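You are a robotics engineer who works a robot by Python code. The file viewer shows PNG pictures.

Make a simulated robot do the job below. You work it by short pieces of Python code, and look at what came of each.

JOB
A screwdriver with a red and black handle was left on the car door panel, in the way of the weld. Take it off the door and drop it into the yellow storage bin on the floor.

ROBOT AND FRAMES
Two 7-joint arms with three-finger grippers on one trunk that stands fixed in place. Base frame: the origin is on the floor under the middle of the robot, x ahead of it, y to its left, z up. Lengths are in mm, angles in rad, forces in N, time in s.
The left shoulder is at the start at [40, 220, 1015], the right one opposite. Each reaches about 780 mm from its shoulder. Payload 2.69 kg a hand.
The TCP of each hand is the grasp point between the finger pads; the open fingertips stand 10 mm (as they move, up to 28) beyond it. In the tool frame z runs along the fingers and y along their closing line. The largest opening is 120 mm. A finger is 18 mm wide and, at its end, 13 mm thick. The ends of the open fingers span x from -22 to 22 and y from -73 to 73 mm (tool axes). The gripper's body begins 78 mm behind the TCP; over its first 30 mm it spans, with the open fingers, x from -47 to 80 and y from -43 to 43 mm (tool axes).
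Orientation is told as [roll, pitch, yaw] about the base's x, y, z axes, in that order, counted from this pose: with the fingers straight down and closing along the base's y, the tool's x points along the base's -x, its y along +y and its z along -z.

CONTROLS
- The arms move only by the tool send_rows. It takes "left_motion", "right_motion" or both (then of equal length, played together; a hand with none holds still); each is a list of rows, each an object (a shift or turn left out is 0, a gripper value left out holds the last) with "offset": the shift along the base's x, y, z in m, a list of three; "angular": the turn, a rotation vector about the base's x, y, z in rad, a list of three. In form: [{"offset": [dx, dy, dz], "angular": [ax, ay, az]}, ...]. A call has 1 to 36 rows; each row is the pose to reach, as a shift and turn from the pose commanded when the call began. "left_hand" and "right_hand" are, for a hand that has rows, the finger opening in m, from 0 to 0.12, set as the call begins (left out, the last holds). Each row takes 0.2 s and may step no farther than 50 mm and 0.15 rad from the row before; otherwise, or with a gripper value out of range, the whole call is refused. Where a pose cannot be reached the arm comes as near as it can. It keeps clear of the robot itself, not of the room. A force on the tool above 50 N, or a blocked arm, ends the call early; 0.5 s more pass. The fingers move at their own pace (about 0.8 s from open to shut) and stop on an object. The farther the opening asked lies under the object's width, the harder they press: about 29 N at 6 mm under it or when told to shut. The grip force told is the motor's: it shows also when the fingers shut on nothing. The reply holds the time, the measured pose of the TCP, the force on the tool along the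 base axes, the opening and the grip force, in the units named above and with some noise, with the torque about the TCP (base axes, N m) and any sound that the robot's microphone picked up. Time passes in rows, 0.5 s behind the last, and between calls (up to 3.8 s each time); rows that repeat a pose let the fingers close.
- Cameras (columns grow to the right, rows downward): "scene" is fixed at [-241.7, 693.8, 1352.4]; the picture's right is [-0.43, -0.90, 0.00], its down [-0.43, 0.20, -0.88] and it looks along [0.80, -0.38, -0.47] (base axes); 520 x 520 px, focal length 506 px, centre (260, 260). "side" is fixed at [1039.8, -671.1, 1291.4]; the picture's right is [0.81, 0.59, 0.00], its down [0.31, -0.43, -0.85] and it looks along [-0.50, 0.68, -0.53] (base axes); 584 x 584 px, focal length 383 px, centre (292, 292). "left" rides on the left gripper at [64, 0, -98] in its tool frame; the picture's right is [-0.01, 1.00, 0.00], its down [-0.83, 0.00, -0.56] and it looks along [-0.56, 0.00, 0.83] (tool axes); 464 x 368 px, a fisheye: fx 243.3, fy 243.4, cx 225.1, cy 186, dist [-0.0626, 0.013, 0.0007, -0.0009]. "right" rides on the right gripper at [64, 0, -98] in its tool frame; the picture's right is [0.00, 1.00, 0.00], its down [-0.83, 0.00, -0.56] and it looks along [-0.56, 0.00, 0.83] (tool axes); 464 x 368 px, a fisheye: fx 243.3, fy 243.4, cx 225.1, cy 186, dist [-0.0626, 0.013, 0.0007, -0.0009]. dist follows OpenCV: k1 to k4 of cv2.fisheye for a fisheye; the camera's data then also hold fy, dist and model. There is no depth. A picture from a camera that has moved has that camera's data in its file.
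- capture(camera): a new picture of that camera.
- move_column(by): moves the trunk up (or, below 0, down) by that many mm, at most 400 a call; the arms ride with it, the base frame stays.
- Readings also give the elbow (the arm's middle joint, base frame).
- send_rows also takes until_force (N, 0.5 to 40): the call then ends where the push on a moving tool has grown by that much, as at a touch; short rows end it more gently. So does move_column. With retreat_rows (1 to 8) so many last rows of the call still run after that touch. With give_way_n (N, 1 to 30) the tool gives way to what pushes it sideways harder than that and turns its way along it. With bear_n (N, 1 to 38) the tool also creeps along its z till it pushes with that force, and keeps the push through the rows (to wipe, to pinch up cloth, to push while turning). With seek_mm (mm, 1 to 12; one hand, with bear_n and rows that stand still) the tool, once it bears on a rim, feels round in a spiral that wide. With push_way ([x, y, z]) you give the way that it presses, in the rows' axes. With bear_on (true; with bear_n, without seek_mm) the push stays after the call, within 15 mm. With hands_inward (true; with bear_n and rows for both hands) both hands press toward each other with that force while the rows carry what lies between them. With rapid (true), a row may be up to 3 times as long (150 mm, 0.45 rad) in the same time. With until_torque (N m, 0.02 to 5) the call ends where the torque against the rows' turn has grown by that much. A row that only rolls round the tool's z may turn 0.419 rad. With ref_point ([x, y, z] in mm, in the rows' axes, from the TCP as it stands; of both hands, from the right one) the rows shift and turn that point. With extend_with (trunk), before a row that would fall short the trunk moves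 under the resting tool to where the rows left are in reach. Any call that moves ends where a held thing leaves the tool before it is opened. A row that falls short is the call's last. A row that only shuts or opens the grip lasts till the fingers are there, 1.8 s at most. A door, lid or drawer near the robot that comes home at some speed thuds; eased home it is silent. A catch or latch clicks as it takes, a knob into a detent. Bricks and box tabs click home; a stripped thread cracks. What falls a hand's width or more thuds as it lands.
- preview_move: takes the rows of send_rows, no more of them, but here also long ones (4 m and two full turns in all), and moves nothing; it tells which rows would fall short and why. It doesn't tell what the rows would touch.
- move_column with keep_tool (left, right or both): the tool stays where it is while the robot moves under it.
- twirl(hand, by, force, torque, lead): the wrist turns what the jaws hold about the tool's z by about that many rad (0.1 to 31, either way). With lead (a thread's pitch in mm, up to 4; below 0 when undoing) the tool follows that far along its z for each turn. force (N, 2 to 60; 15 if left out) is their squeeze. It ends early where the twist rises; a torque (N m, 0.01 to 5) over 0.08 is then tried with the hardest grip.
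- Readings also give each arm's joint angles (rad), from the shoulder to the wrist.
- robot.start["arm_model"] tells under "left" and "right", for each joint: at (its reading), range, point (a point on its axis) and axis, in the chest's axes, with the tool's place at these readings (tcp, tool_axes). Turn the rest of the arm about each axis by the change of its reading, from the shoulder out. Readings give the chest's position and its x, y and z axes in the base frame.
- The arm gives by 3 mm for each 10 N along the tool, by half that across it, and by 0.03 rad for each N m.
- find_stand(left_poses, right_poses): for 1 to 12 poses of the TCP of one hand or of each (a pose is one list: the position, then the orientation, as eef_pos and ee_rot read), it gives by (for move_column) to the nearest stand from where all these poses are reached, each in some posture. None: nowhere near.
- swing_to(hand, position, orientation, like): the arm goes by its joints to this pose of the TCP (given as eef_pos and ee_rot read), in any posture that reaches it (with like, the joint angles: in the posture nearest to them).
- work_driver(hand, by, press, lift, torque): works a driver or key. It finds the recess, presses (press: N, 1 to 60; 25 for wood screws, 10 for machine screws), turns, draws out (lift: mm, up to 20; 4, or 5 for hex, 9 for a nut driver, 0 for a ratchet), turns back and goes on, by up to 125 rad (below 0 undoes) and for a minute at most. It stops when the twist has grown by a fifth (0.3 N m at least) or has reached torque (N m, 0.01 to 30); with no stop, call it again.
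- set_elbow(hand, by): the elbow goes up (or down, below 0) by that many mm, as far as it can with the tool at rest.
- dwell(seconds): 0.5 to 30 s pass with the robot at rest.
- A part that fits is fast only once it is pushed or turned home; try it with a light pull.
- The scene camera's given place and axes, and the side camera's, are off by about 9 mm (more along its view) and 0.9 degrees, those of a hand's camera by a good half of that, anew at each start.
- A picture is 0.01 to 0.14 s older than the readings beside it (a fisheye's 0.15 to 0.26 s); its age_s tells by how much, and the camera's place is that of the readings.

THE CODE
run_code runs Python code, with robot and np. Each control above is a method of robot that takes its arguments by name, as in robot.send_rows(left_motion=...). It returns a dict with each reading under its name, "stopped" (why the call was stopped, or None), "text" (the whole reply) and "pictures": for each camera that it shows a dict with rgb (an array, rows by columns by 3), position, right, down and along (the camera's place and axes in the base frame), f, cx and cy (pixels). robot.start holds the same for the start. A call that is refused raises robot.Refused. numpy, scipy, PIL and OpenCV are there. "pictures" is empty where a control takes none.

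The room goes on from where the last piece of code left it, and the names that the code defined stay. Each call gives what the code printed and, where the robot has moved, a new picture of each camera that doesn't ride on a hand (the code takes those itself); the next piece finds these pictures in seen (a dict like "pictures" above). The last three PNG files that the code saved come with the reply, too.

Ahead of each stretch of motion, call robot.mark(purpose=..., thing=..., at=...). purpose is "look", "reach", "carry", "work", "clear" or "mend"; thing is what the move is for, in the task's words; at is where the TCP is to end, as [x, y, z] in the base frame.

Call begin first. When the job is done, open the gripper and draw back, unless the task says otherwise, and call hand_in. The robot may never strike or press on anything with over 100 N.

Request:
begin()

```text
The code runs in /workdir/runs/start0.
t: 0.0
left_eef_pos: [352.3, 331.7, 1138.7]
left_ee_rot: [0.001, -0.001, 0.0]
left_force: [1.1, 0.2, 0.1]
left_ft_torque: [0.01, 0.04, 0.02]
left_opening: 120.2
left_finger_force: 0.1
left_joint angles: [2.96, -0.367, -1.253, 1.319, 0.674, -1.899, -0.949]
left_elbow: [197.8, 141.9, 1245.9]
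right_eef_pos: [280.9, -9.1, 1177.6]
right_ee_rot: [-0.001, -0.003, -0.001]
right_force: [0.2, -0.1, 0.6]
right_ft_torque: [0.02, -0.01, -0.01]
right_opening: 120.1
right_finger_force: 0.1
right_joint angles: [2.96, 0.119, 1.55, 1.159, -0.616, -2.005, 1.257]
right_elbow: [191.0, -227.5, 1265.4]
trunk travel left (down, up): [-381.0, 56.0]
chest position: [21.1, 0.5, 1021.9]
chest axes: [[0.9335, -0.0002, -0.3587], [0.0002, 1.0, 0.0], [0.3587, -0.0001, 0.9335]]
at 0 s; pictures: scene, side
```

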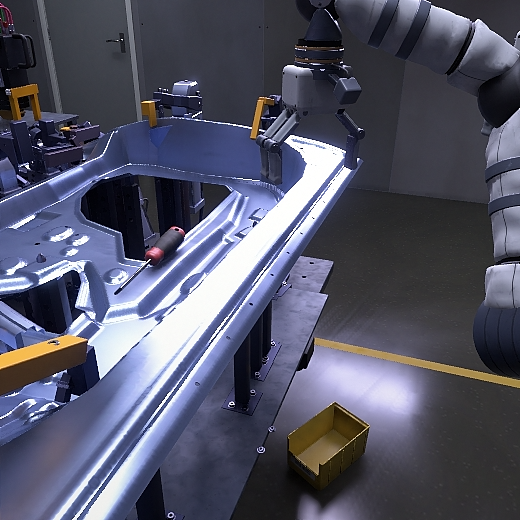

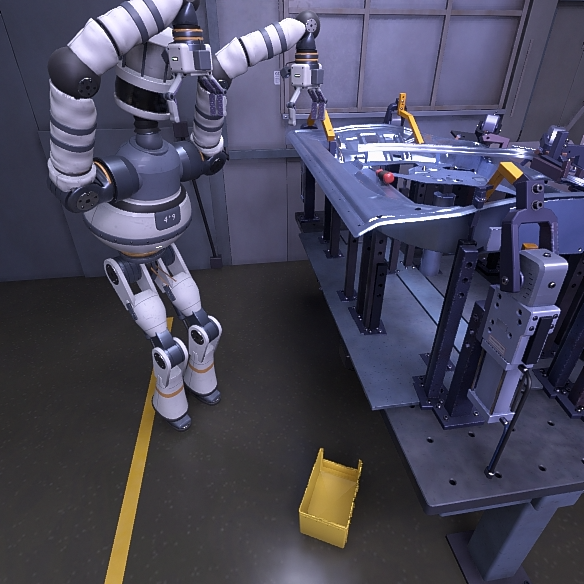

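```python
from PIL import Image
import cv2, json
S=robot.start
print(S.keys())
print({k:(v if k!='rgb' else v.shape) for k,v in S['pictures']['scene'].items()})
print(S['arm_model'])
def crop(p,box,s,name):
    im=Image.fromarray(p['rgb']).crop(box); im=im.resize((im.width*s,im.height*s),Image.BICUBIC); im.save(name)
L=robot.capture(camera='left'); R=robot.capture(camera='right')
print(L['text'])
im=np.hstack([L['pictures']['left']['rgb'],R['pictures']['right']['rgb']])
Image.fromarray(im).resize((464*4,368*2),Image.BICUBIC).save('hands.png')
crop(S['pictures']['scene'],(90,190,250,320),6,'c1.png')
crop(S['pictures']['side'],(330,130,450,220),8,'c2.png')
```

```text
dict_keys(['stopped', 'text', 't', 'left_eef_pos', 'left_ee_rot', 'left_force', 'left_ft_torque', 'left_opening', 'left_finger_force', 'left_joint angles', 'left_elbow', 'right_eef_pos', 'right_ee_rot', 'right_force', 'right_ft_torque', 'right_opening', 'right_finger_force', 'right_joint angles', 'right_elbow', 'trunk travel left (down, up)', 'chest position', 'chest axes', 'pictures', 'arm_model'])
{'position': array([-241.7,  693.8, 1352.4]), 'right': array([-0.4263, -0.9046,  0.    ]), 'down': array([-0.4288,  0.2021, -0.8805]), 'along': array([ 0.7965, -0.3754, -0.474 ]), 'f': 505.8, 'cx': 260.0, 'cy': 260.0, 'age_s': 0.077, 'rgb': (520, 520, 3)}
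{'left': {'at': [2.96008, -0.36704, -1.2528, 1.31877, 0.6744, -1.89892, -0.94876], 'range': [[-1.15192, 2.96706], [-0.40143, 2.56563], [-2.56563, 2.56563], [0.03491, 2.51327], [-2.86234, 2.86234], [-2.00713, 2.00713], [-3.00197, 3.00197]], 'point': [[20.0, 154.2, 0.0], [20.0, 220.2, 0.0], [34.7, 188.9, 80.2], [79.5, 140.8, 275.2], [115.9, 190.8, 341.4], [188.9, 331.4, 432.6], [208.6, 331.4, 381.2]], 'axis': [[0.0, -1.0, 0.0], [-0.9836, 0.0, 0.1806], [-0.1685, 0.3589, -0.918], [-0.914, 0.2918, 0.2819], [-0.3994, -0.769, -0.4991], [0.7583, -0.5831, 0.2916], [-0.359, -0.0002, 0.9333]], 'slides': [False, False, False, False, False, False, False], 'tcp': [268.0, 331.5, 226.9], 'tool_axes': [[-0.9333, 0.0005, -0.359], [0.0004, 1.0, 0.0004], [0.359, 0.0002, -0.9333]]}, 'right': {'at': [2.96008, 0.11956, 1.55003, 1.1596, -0.6168, -2.00608, 1.25664], 'range': [[-1.15192, 2.96706], [-0.40143, 2.56563], [-2.56563, 2.56563], [0.03491, 2.51327], [-2.86234, 2.86234], [-2.00713, 2.00713], [-3.00197, 3.00197]], 'point': [[20.0, -154.2, 0.0], [20.0, -220.2, 0.0], [35.7, -230.6, 85.3], [73.4, -226.8, 287.6], [87.0, -167.0, 354.2], [107.1, -9.4, 444.6], [126.9, -9.4, 393.3]], 'axis': [[0.0, -1.0, 0.0], [0.9836, 0.0, -0.1804], [0.1792, -0.1193, 0.9766], [-0.9829, 0.0205, 0.1828], [0.11, 0.8622, 0.4945], [0.8871, -0.3095, 0.3424], [0.3601, 0.0001, -0.9329]], 'slides': [False, False, False, False, False, False, False], 'tcp': [186.5, -9.4, 238.9], 'tool_axes': [[-0.9329, 0.0005, -0.3601], [0.0005, 1.0, 0.0003], [0.3601, 0.0001, -0.9329]]}}
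taken
at 0 s; pictures: hands.png, c1.png, c2.png
```

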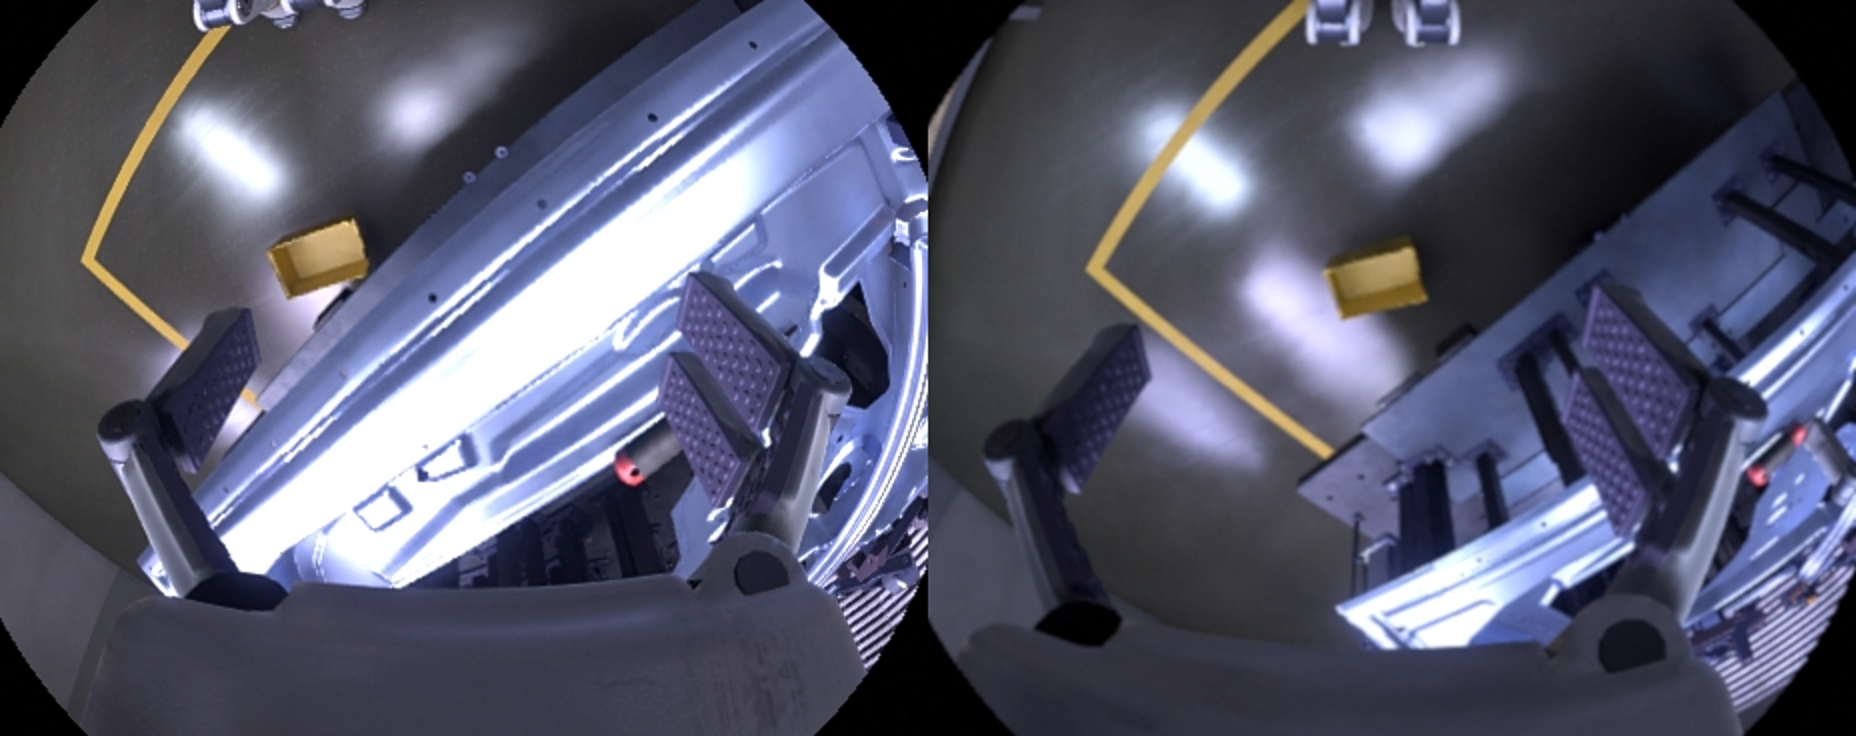

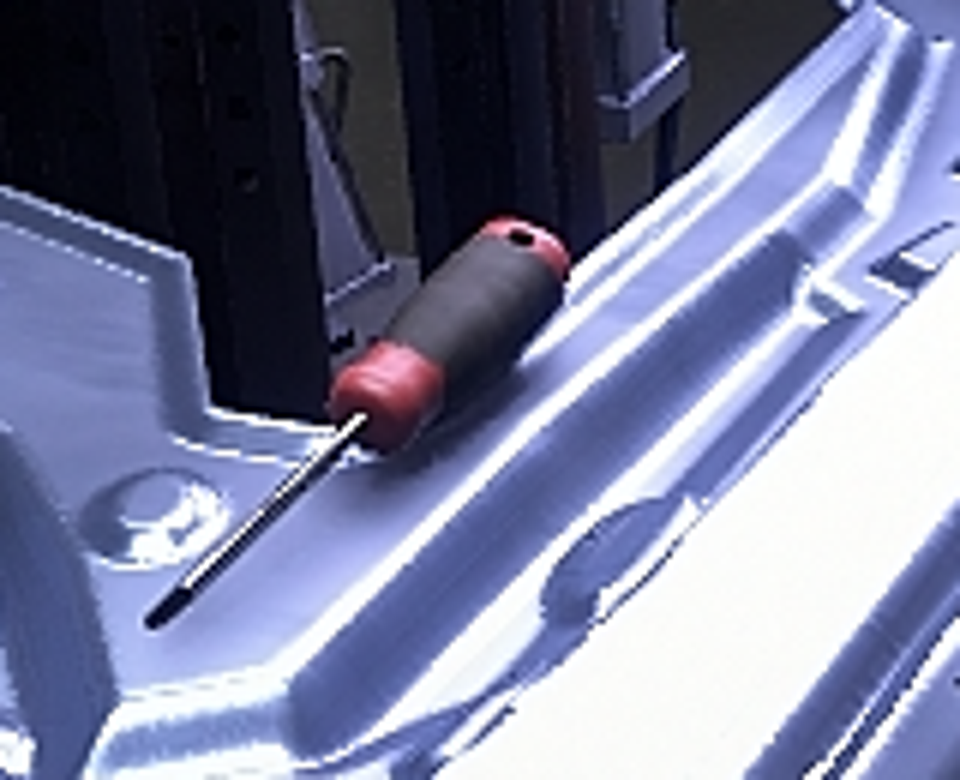

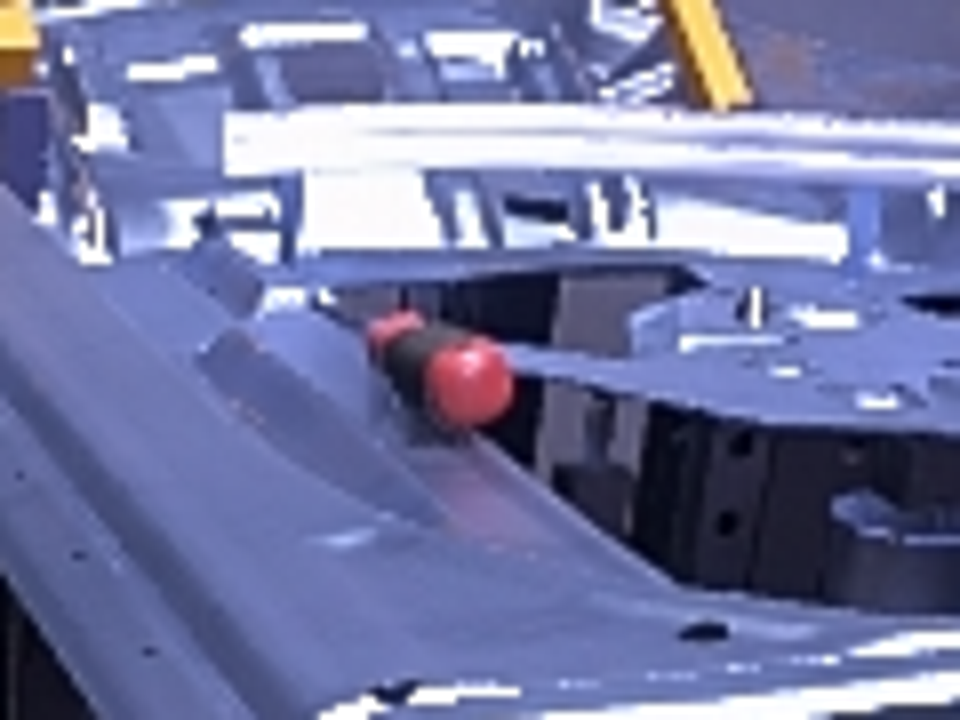

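```python
P={'scene':S['pictures']['scene'],'side':S['pictures']['side'],'L':L['pictures']['left'],'R':R['pictures']['right']}
print({k:(v if k!='rgb' else v.shape) for k,v in P['L'].items()})
def ray(p,uv):
    if 'dist' in p and p.get('dist') is not None:
        K=np.array([[p['f'],0,p['cx']],[0,p['fy'],p['cy']],[0,0,1.]])
        x,y=cv2.fisheye.undistortPoints(np.array([[uv]],float),K,np.array(p['dist'],float))[0,0]
    else:
        x=(uv[0]-p['cx'])/p['f'];y=(uv[1]-p['cy'])/p['f']
    d=x*np.array(p['right'])+y*np.array(p['down'])+np.array(p['along'])
    return np.array(p['position'],float),d/np.linalg.norm(d)
def proj(p,X):
    v=np.array(X,float)-p['position']; c=np.array([v@p['right'],v@p['down'],v@p['along']])
    if 'dist' in p and p.get('dist') is not None:
        r=np.hypot(c[0],c[1]); th=np.arctan2(r,c[2]); k=p['dist']
        td=th*(1+k[0]*th**2+k[1]*th**4+k[2]*th**6+k[3]*th**8)
        return np.array([p['cx']+p['f']*td*c[0]/r,p['cy']+p['fy']*td*c[1]/r])
    return np.array([p['cx']+p['f']*c[0]/c[2],p['cy']+p['f']*c[1]/c[2]])
def tri(obs):
    A=np.zeros((3,3));b=np.zeros(3)
    for p,uv in obs:
        o,d=ray(p,uv);M=np.eye(3)-np.outer(d,d);A+=M;b+=M@o
    X=np.linalg.solve(A,b)
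    return X.round(1),[(proj(p,X)-uv).round(1) for p,uv in obs]
def atz(p,uv,z):
    o,d=ray(p,uv);return o+d*(z-o[2])/d[2]
print('butt',tri([(P['scene'],(90+525/6,190+255/6)),(P['side'],(330+470/8,130+382/8)),(P['L'],(630/2,470/2)),(P['R'],(1758/2-464,476/2))]))
print('collar',tri([(P['scene'],(90+387/6,190+395/6)),(P['side'],(330+400/8,130+342/8)),(P['R'],(1799/2-464,434/2))]))
crop(P['scene'],(270,385,390,505),8,'c1.png')
crop(P['side'],(275,435,395,555),8,'c2.png')
a=Image.fromarray(P['L']['rgb']).crop((120,90,200,170)).resize((800,800),Image.BICUBIC)
b=Image.fromarray(P['R']['rgb']).crop((185,100,265,180)).resize((800,800),Image.BICUBIC)
Image.fromarray(np.hstack([a,b])).save('hands.png')
```

```text
{'position': array([ 289.5,  332.3, 1235.7]), 'right': array([5.6e-03, 1.0e+00, 3.0e-04]), 'down': array([ 0.8314, -0.0048,  0.5556]), 'along': array([ 0.5556, -0.0029, -0.8314]), 'f': 243.3, 'cx': 225.1, 'cy': 186.0, 'fy': 243.4, 'dist': array([-0.0626,  0.013 ,  0.0007, -0.0009]), 'model': 'fisheye', 'age_s': 0.237, 'rgb': (368, 464, 3)}
butt (array([575.8, 479.8, 962.8]), [array([-3. , -0.5]), array([ 0.3, -2.5]), array([-2.4,  1.4]), array([-1.5, -3.2])])
collar (array([519.5, 536.3, 955.9]), [array([-2.4, -1.3]), array([-0.1, -2. ]), array([-2.3, -1.9])])
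at 0 s; pictures: c1.png, c2.png, hands.png
```

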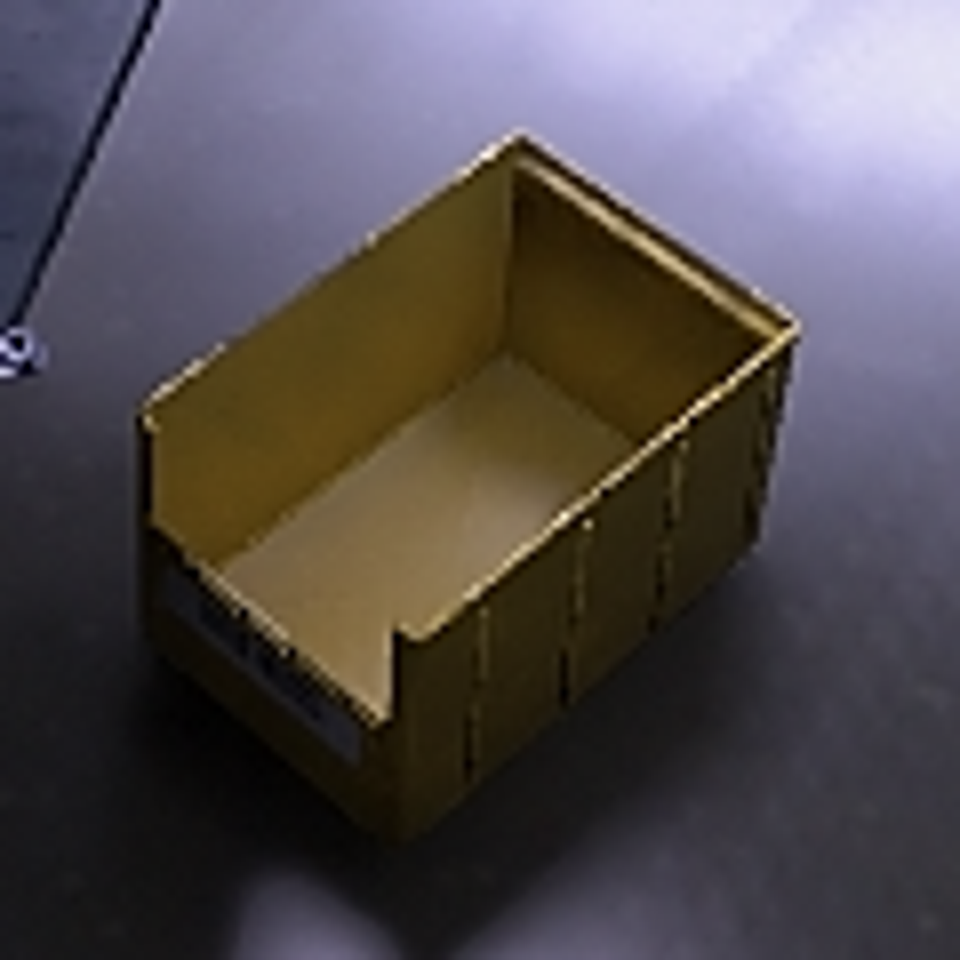

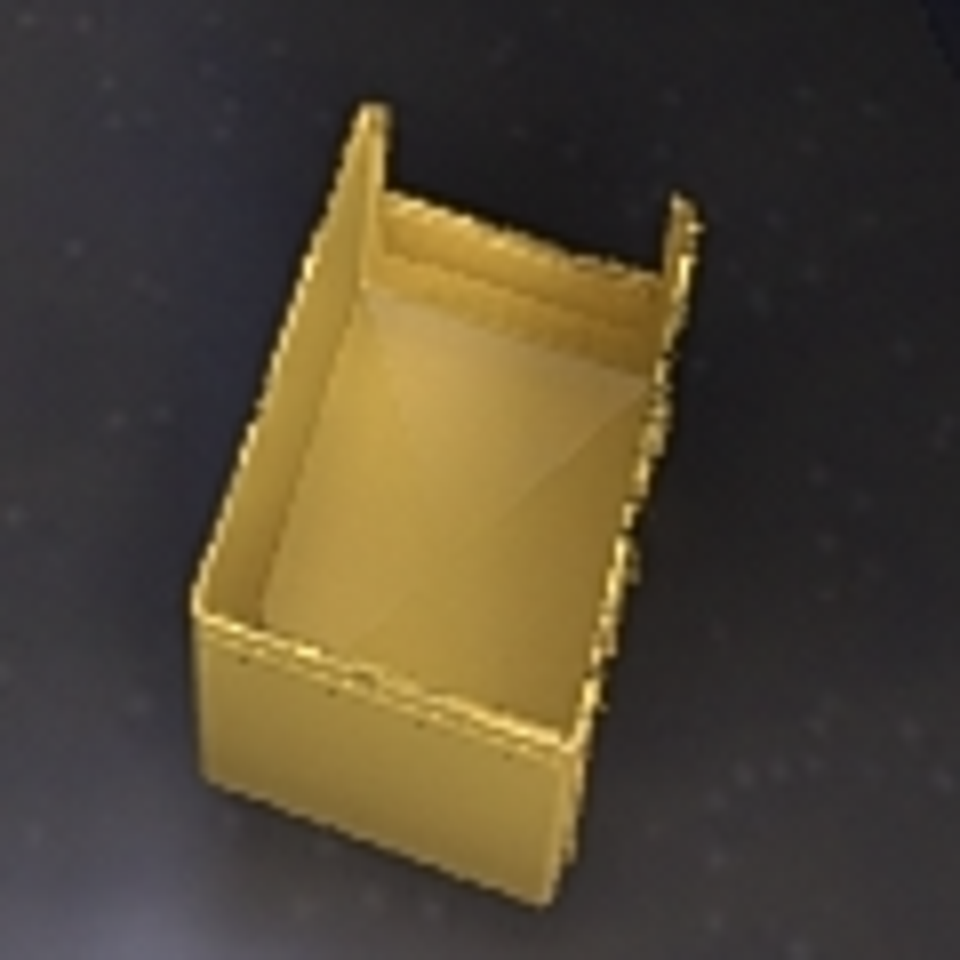

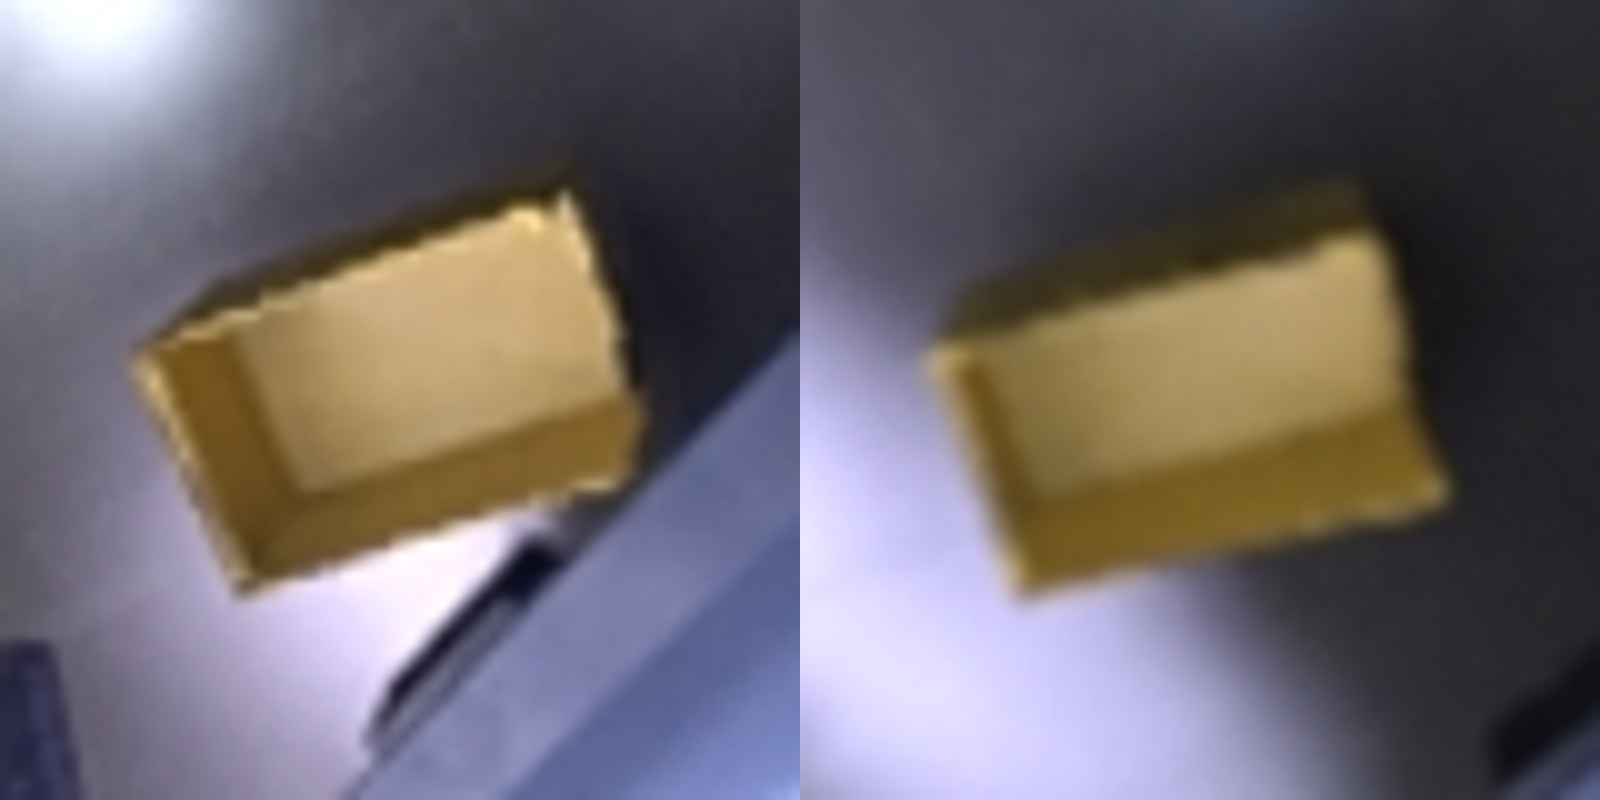

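```python
def o4(a,b,c,d):
    return [(P['scene'],(270+a[0]/8-.5,385+a[1]/8-.5)),(P['side'],(275+b[0]/8-.5,435+b[1]/8-.5)),(P['L'],(120+c[0]/10-.5,90+c[1]/10-.5)),(P['R'],(185+(d[0]-800)/10-.5,100+d[1]/10-.5))]
BO=[o4((798,325),(198,610),(140,362),(932,358)),o4((520,133),(572,745),(243,590),(1022,595)),o4((143,412),(687,200),(630,475),(1447,495)),o4((402,635),(372,105),(565,200),(1375,235))]
C=[]
for o in BO:
    r=tri(o);print(r);C.append(r[0])
C=np.array(C);print(C.mean(0),[np.linalg.norm(C[i]-C[i-1]) for i in range(4)])
print('door corner',tri([(P['scene'],(362,161)),(P['side'],(356,236)),(P['R'],(1338/2-464,609/2)),(P['L'],(140/2,562/2))]))
print('plate corner',tri([(P['scene'],(327,295)),(P['side'],(373,408)),(P['R'],(1362/2-464,428/2))]))
print('table corner',tri([(P['scene'],(333,261)),(P['side'],(425,506)),(P['R'],(1298/2-464,488/2))]))
for uv in [(362,161),(300,255),(240,345),(180,435),(125,518)]:
    print(uv,atz(P['scene'],uv,1000).round(),atz(P['scene'],uv,1030).round())
for uv in [(356,236),(320,183),(288,138)]:
    print(uv,atz(P['side'],uv,1000).round(),atz(P['side'],uv,1030).round())
print('tip',atz(P['scene'],(90+150/6,190+625/6),945))
Image.fromarray(P['scene']['rgb']).resize((1300,1300),Image.BICUBIC).save('c1.png')
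Image.fromarray(P['side']['rgb']).resize((1460,1460),Image.BICUBIC).save('c2.png')
```

```text
(array([ 683.4, -145.5,   96.2]), [array([2.8, 0.6]), array([-0.3,  0.3]), array([0.3, 2.1]), array([ 1.2, -1. ])])
(array([ 822.7, -104. ,   95.7]), [array([3.3, 0.8]), array([-0.6,  0.1]), array([1. , 2.7]), array([ 0.9, -1.2])])
(array([756.7, 119.6, 101.9]), [array([ 2.2, -0.3]), array([0.4, 0. ]), array([1.2, 1.6]), array([ 0. , -1.4])])
(array([616.7,  84.6,  93.6]), [array([2.3, 3. ]), array([-0.2, -0.4]), array([-1.,  3.]), array([ 1.5, -0.8])])
[719.875 -11.325  96.85 ] [np.float64(239.58643534223717), np.float64(145.35126418438892), np.float64(233.21963896721905), np.float64(144.5471895264657)]
door corner (array([741.5, -51.5, 987.3]), [array([ 2.4, -3.6]), array([0.4, 2. ]), array([ 2., -4.]), array([0.5, 2.2])])
plate corner (array([827.1, -35.5, 551.1]), [array([ 1.6, -1.4]), array([1.7, 0.7]), array([ 1. , -1.3])])
table corner (array([1016.1, -182.6,  539. ]), [array([ 2.6, -1.1]), array([4.4, 0.2]), array([ 1.1, -1.5])])
(362, 161) [ 686.   -4. 1000.] [ 607.   55. 1030.]
(300, 255) [ 339.  354. 1000.] [ 290.  383. 1030.]
(240, 345) [ 178.  521. 1000.] [ 143.  535. 1030.]
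(180, 435) [  82.  620. 1000.] [  55.  627. 1030.]
(125, 518) [  22.  682. 1000.] [  -0.  683. 1030.]
(356, 236) [ 749.  -70. 1000.] [ 779. -132. 1030.]
(320, 183) [ 514.  175. 1000.] [ 568.   88. 1030.]
(288, 138) [  85.  614. 1000.] [ 183.  481. 1030.]
tip [437.76947947 615.58326102 945.        ]
at 0 s; pictures: c1.png, c2.png
```

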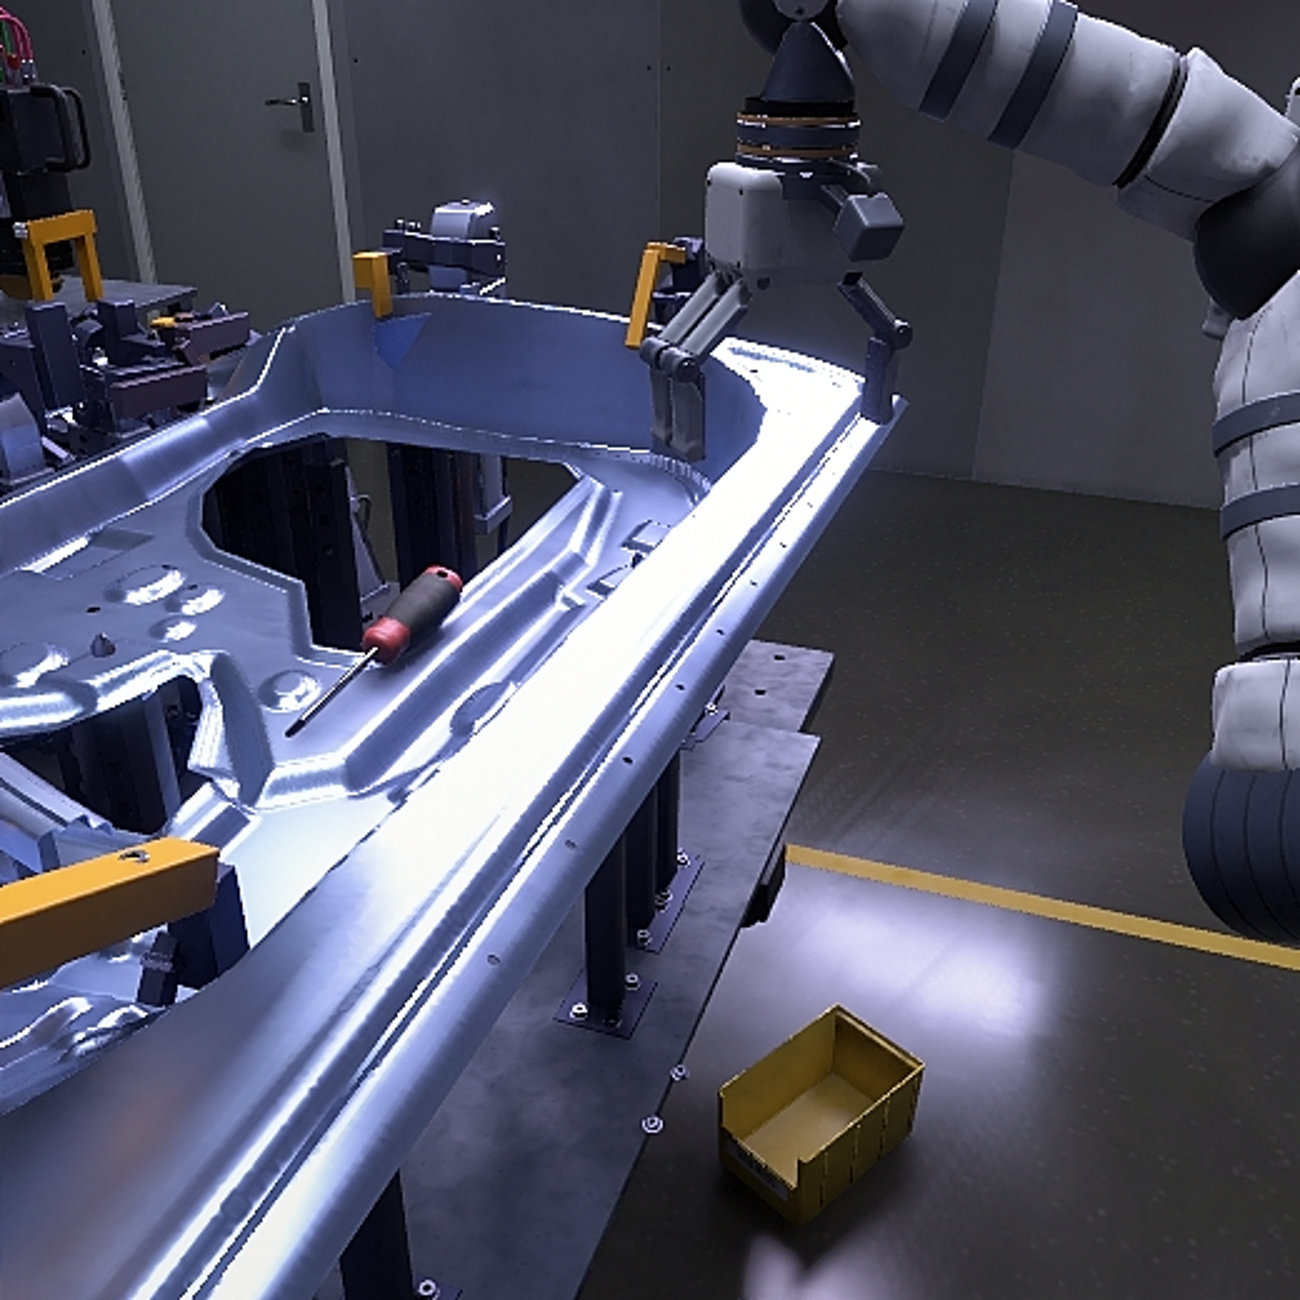

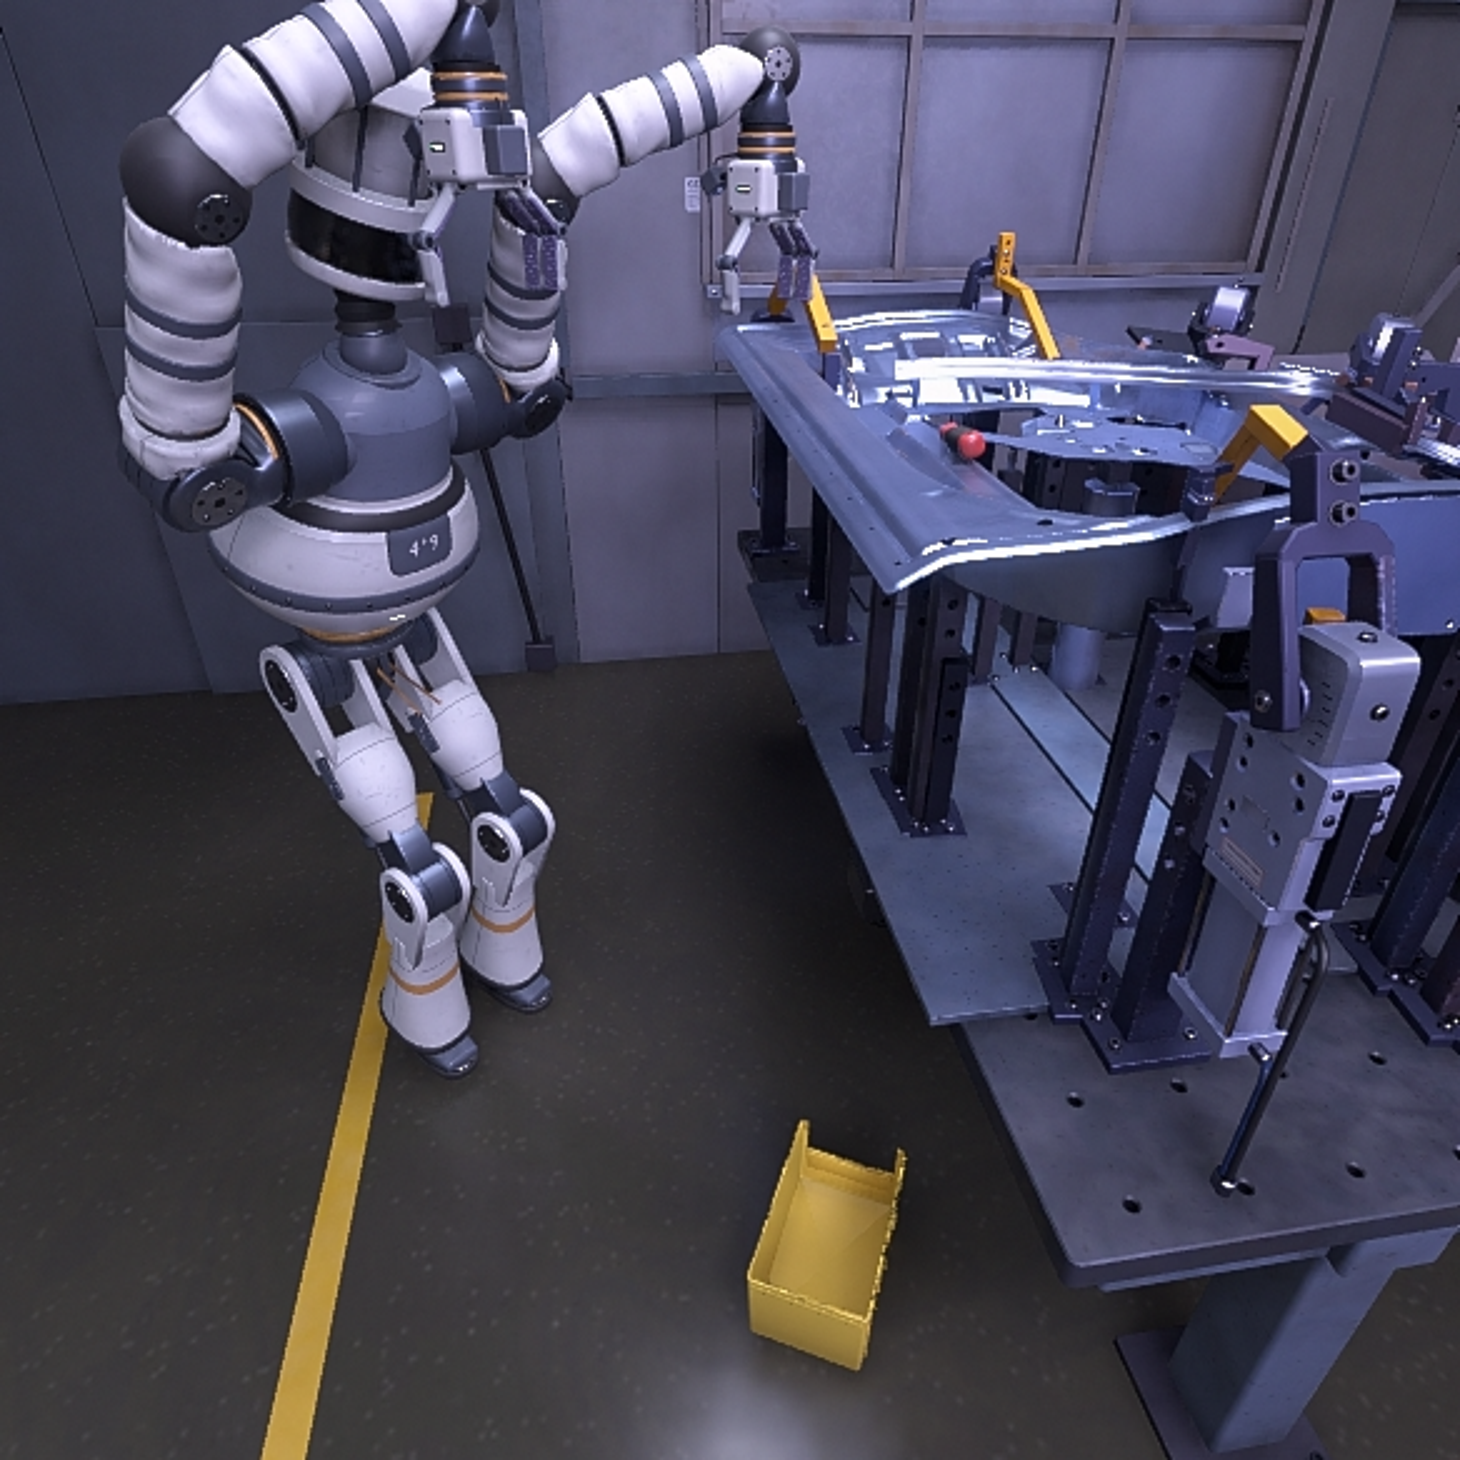

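```python
from scipy.spatial.transform import Rotation as Rot
R0=np.diag([-1.,1,-1])
def Rof(rpy): return Rot.from_euler('xyz',rpy).as_matrix()@R0
def rpyof(Rm): return Rot.from_matrix(Rm@R0.T).as_euler('xyz')
r=robot.find_stand(left_poses=[[548,508,960,0,0,-0.785]]);print(r)
for yaw in (-0.785,2.356):
    print(yaw,robot.find_stand(left_poses=[[548,508,960,0,0,yaw],[548,508,1060,0,0,yaw]])['text'])
for z in (150,200,250,300,400,500):
  for pit in (0,-0.5,-0.9):
    r=robot.find_stand(left_poses=[[720,-30,z,0,pit,-0.4]]);print(z,pit,r['text'])
```

```text
{'stopped': None, 'text': 'by: None', 'by': None, 'pictures': {}}
-0.785 by: None
2.356 by: None
150 0 by: None
150 -0.5 by: None
150 -0.9 by: None
200 0 by: None
200 -0.5 by: None
200 -0.9 by: None
250 0 by: None
250 -0.5 by: None
250 -0.9 by: None
300 0 by: None
300 -0.5 by: None
300 -0.9 by: None
400 0 by: None
400 -0.5 by: None
400 -0.9 by: -300.0
500 0 by: None
500 -0.5 by: None
500 -0.9 by: -300.0
at 0 s; pictures: scene, side
```

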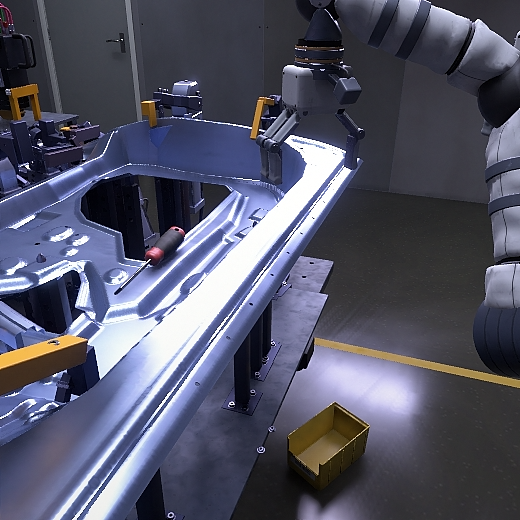

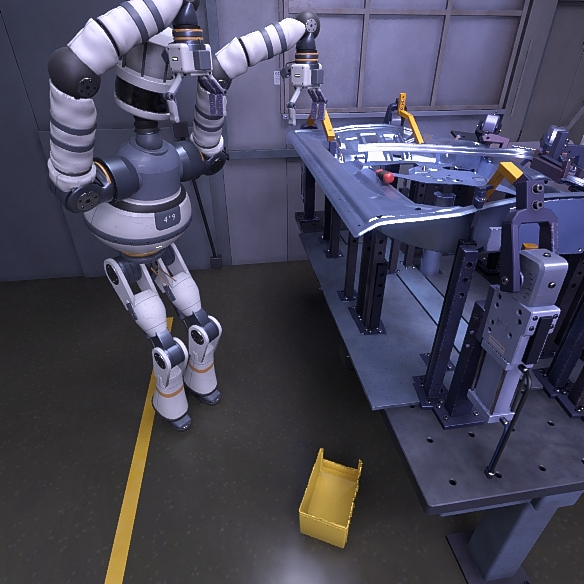

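```python
import time
AM=S['arm_model']
def fk(h,q,chest):
    m=AM[h];cp,cA=chest
    pts=np.array(m['point'],float);ax=np.array(m['axis'],float);ax/=np.linalg.norm(ax,axis=1)[:,None]
    Rm=np.eye(3);t=np.zeros(3);out=[]
    for i in range(7):
        out.append(Rm@pts[i]+t)
        Ri=Rot.from_rotvec(ax[i]*(q[i]-m['at'][i])).as_matrix()
        t=t+Rm@(pts[i]-Ri@pts[i]);Rm=Rm@Ri
    out.append(Rm@np.array(m['tcp'])+t)
    T=Rm@np.array(m['tool_axes']).T
    return np.array(out)@cA+cp,cA.T@T
def chest_of(r): return np.array(r['chest position']),np.array(r['chest axes'])
ch0=chest_of(S)
pts,T=fk('left',S['left_joint angles'],ch0);print(pts.round(),T.round(3))
print(np.linalg.norm(pts[3]-pts[1]),np.linalg.norm(pts[5]-pts[3]),np.linalg.norm(pts[7]-pts[5]))
u=np.array([-0.707,0.707,0]);n=np.array([0.707,0.707,0])
def Rgrasp(a,b,flip=False):
    # a: lean across the handle (outward), b: lean along it (toward the butt)
    y=n*np.cos(a)+np.array([0,0,1])*np.sin(a)
    z0=n*np.sin(a)-np.array([0,0,1])*np.cos(a)
    z=z0*np.cos(b)-u*np.sin(b)
    if flip:y=-y
    y=y/np.linalg.norm(y);z=z/np.linalg.norm(z)
    return np.column_stack([np.cross(y,z),y,z])
t0=time.time()
for a in (0,0.1,0.2,0.3,0.4):
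    print(a,[(b,robot.find_stand(left_poses=[[548,508,968,*rpyof(Rgrasp(a,b))]])['by']) for b in (-0.3,0,0.3,0.5,0.7)])
print(time.time()-t0)
r=robot.preview_move(left_motion=[{'offset':[0.196,0.176,-0.17],'angular':list(Rot.from_matrix(Rgrasp(0.2,0.3)@R0.T).as_rotvec())}]);print(r)
```

```text
[[  40.  155. 1015.]
 [  40.  221. 1015.]
 [  82.  189. 1084.]
 [ 194.  141. 1250.]
 [ 252.  191. 1299.]
 [ 353.  332. 1358.]
 [ 353.  332. 1303.]
 [ 353.  332. 1138.]] [[-1.     0.001 -0.   ]
 [ 0.001  1.     0.   ]
 [ 0.     0.    -1.   ]]
292.55424171518615 270.31918514108855 220.39415204095798
0 [(-0.3, None), (0, None), (0.3, None), (0.5, None), (0.7, None)]
0.1 [(-0.3, None), (0, None), (0.3, None), (0.5, None), (0.7, None)]
0.2 [(-0.3, None), (0, None), (0.3, None), (0.5, None), (0.7, None)]
0.3 [(-0.3, None), (0, None), (0.3, 0.0), (0.5, 0.0), (0.7, 0.0)]
0.4 [(-0.3, None), (0, 0.0), (0.3, 0.0), (0.5, 0.0), (0.7, 0.0)]
2.71865177154541
{'stopped': None, 'text': 'every row is in reach', 'every row is in reach': '', 'pictures': {}}
at 0 s; pictures: scene, side
```

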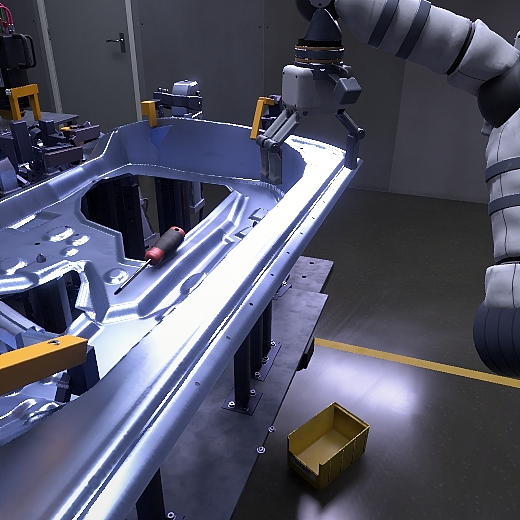

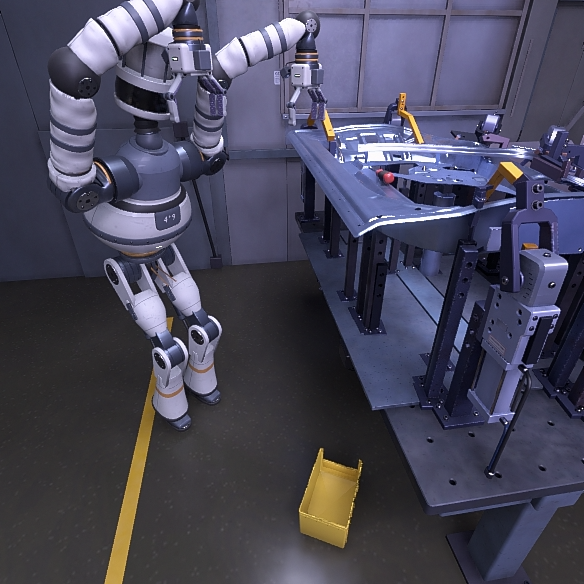

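```python
def Rz_dir(z,yhint=(0,1,0)):
    z=np.array(z,float);z/=np.linalg.norm(z);y=np.array(yhint,float);y=y-z*(y@z);y/=np.linalg.norm(y)
    return np.column_stack([np.cross(y,z),y,z])
def fs(p,Rm): return robot.find_stand(left_poses=[[*map(float,p),*map(float,rpyof(Rm))]])['by']
t0=time.time()
for z in (1000,900,800,700,600,500,400,300,200,100,0):
    row=[]
    for x in (500,560,620,660,700,740,780,820,860,900,950):
        d=np.array([x-150,0,z-max(650,z)])
        row.append(fs([x,220,z],Rz_dir(d)))
    print(z,row)
print(time.time()-t0)
```

```text
code6:11: UserWarning: Gimbal lock detected. Setting third angle to zero since it is not possible to uniquely determine all angles.
  row.append(fs([x,220,z],Rz_dir(d)))
1000 [0.0, 0.0, 0.0, 0.0, 0.0, -100.0, -100.0, None, None, None, None]
900 [0.0, 0.0, 0.0, 0.0, 0.0, -200.0, -200.0, -200.0, None, None, None]
800 [0.0, 0.0, 0.0, 0.0, -100.0, -200.0, -300.0, -300.0, None, None, None]
700 [0.0, 0.0, -100.0, -100.0, -200.0, -200.0, -300.0, -300.0, -300.0, None, None]
600 [0.0, -100.0, -100.0, -200.0, -200.0, -300.0, -300.0, -300.0, None, None, None]
500 [-100.0, -100.0, -200.0, -200.0, -300.0, -300.0, -300.0, -300.0, None, None, None]
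400 [-200.0, -200.0, -300.0, -300.0, -300.0, -300.0, -300.0, None, None, None, None]
300 [-200.0, -300.0, -300.0, -300.0, -300.0, -300.0, None, None, None, None, None]
200 [-300.0, -300.0, -300.0, -300.0, None, None, None, None, None, None, None]
100 [-300.0, -300.0, None, None, None, None, None, None, None, None, None]
0 [None, None, None, None, None, None, None, None, None, None, None]
13.184822082519531
at 0 s; pictures: scene, side
```

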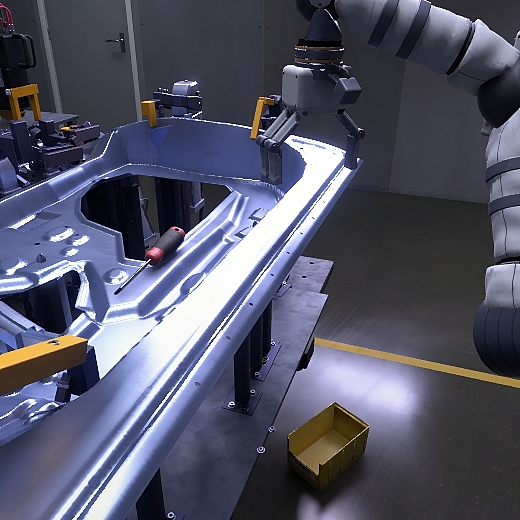

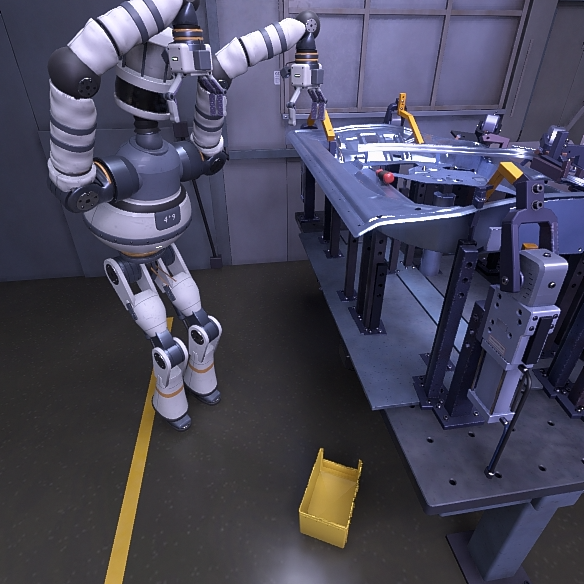

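```python
import warnings;warnings.filterwarnings('ignore')
from scipy.optimize import least_squares
guess={0:(40,1015),-100:(90,915),-200:(140,815),-300:(180,715)}
for by,(gx,gz) in guess.items():
    W=[]
    for el,az in [(-0.15,0),(-0.5,0),(-0.9,0),(-1.3,0),(-0.5,0.6),(-0.6,-0.4),(-1.6,0)]:
        d=np.array([np.cos(el)*np.cos(az),np.cos(el)*np.sin(az),np.sin(el)])
        c=np.array([gx,220,gz]);lo,hi=580,900
        for k in range(7):
            m=(lo+hi)/2;b=fs(c+d*m,Rz_dir(d))
            if b is not None and b>=by: lo=m
            else: hi=m
        W.append(c+d*(lo-220))
    W=np.array(W)
    f=least_squares(lambda p:np.linalg.norm(W-[p[0],220,p[1]],axis=1)-p[2],[gx,gz,500],loss='soft_l1')
    print(by,f.x.round(),f.fun.round(),(np.linalg.norm(W-c,axis=1)+220).round())
```

```text
0 [  40. 1015.  455.] [ 0. -0.  0.  0.  0.  0.  0.] [675. 675. 675. 675. 675. 675. 675.]
-100 [ 60. 913. 458.] [-1.  1.  0. -1.  1. -0.  0.] [648. 652. 660. 670. 658. 655. 680.]
-200 [ 80. 814. 456.] [ 1. -1.  0.  0. -1.  1.  0.] [618. 622. 638. 658. 630. 630. 675.]
-300 [327. 599. 318.] [  0. -23.   0.  70.  21.  -4.  -1.] [688. 698. 718. 742. 708. 705. 610.]
at 0 s; pictures: scene, side
```

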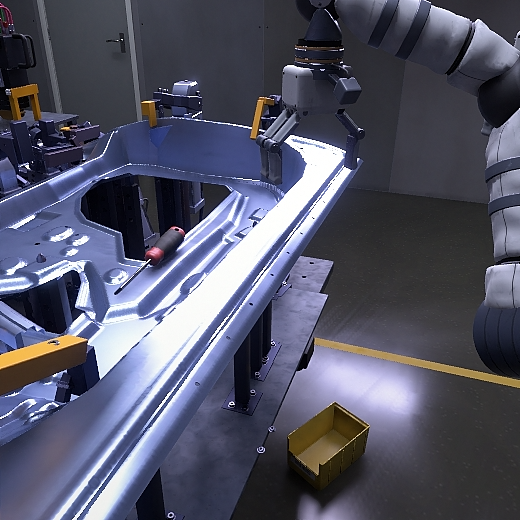

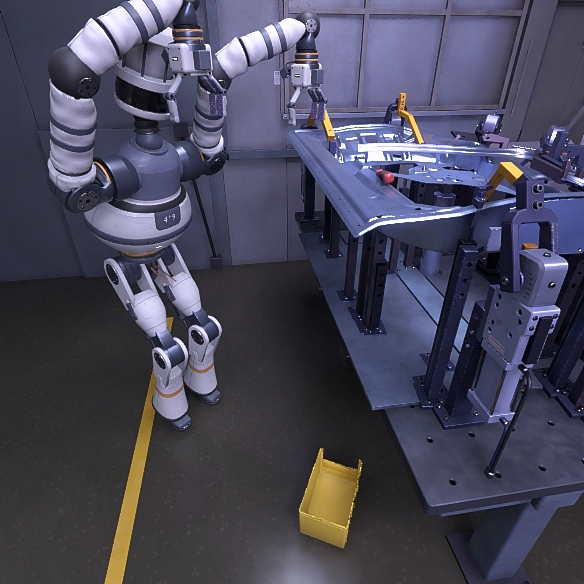

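```python
from scipy.spatial.transform import Slerp, RotationSpline
from scipy.interpolate import CubicSpline
cmd={'p':np.array(S['left_eef_pos'],float),'R':Rof(S['left_ee_rot'])}
def path(wps,n):
    ps=[cmd['p']]+[np.array(w[0],float) for w in wps];Rs=Rot.from_matrix([cmd['R']]+[w[1] for w in wps])
    d=[0]+[max(np.linalg.norm(ps[i+1]-ps[i]),250*(Rs[i+1]*Rs[i].inv()).magnitude(),1e-3) for i in range(len(wps))]
    s=np.cumsum(d);s/=s[-1]
    v=np.minimum(1,np.minimum(np.arange(n)+.6,n-np.arange(n)-.5)/3.0);t=np.clip(np.cumsum(v)/v.sum(),0,1)
    pp=CubicSpline(s,ps,bc_type='natural')(t)
    RR=(Slerp(s,Rs) if len(wps)==1 else RotationSpline(s,Rs))(t)
    return pp,RR
def rows_of(pp,RR):
    Ri=Rot.from_matrix(cmd['R']).inv()
    return [{'offset':[float(x) for x in (pp[i]-cmd['p'])/1000],'angular':[float(x) for x in (RR[i]*Ri).as_rotvec()]} for i in range(len(pp))]
def go(wps,n,**kw):
    pp,RR=path(wps,n);rows=rows_of(pp,RR)
    pv=robot.preview_move(left_motion=rows)['text']
    if 'every row' not in pv: print('PREVIEW',pv);return None
    r=robot.send_rows(left_motion=rows,**kw)
    if r['stopped']: cmd['p']=np.array(r['left_eef_pos'],float);cmd['R']=Rof(r['left_ee_rot'])
    else: cmd['p']=pp[-1];cmd['R']=RR[-1].as_matrix()
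    print(r['text']);return r
def shot(name='hand.png',s=3):
    p=robot.capture(camera='left')['pictures']['left']
    Image.fromarray(p['rgb']).resize((464*s,368*s),Image.BICUBIC).save(name);return p
pre=[503,490,1052]
robot.mark(purpose='reach',thing='screwdriver with a red and black handle',at=pre)
r=go([(pre,Rgrasp(0.25,0.22))],10,left_hand=0.066)
if r: P['L1']=shot()
```

```text
t: 2.5
left_eef_pos: [502.4, 489.8, 1050.9]
left_ee_rot: [0.254, -0.213, -0.841]
left_force: [0.3, 0.5, 0.1]
left_ft_torque: [-0.01, 0.05, -0.03]
left_opening: 65.7
left_finger_force: 0.1
left_joint angles: [2.752, 0.178, -1.005, 0.869, 0.775, -1.44, -1.669]
left_elbow: [246.4, 296.4, 1210.4]
right_eef_pos: [280.8, -9.1, 1177.7]
right_ee_rot: [-0.001, -0.003, -0.001]
right_force: [0.9, -0.6, 0.2]
right_ft_torque: [0.02, 0.01, -0.01]
right_opening: 120.1
right_finger_force: 0.1
right_joint angles: [2.962, 0.119, 1.55, 1.157, -0.616, -2.007, 1.257]
right_elbow: [191.0, -227.5, 1265.4]
left joints allow a turn about the tool's z of: [1.745, -4.712]
trunk travel left (down, up): [-381.0, 56.0]
chest position: [21.2, 0.5, 1021.4]
chest axes: [[0.9331, 0.0, -0.3597], [0.0, 1.0, 0.0], [0.3597, 0.0, 0.9331]]
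at 2 s; pictures: scene, side, hand.png
```

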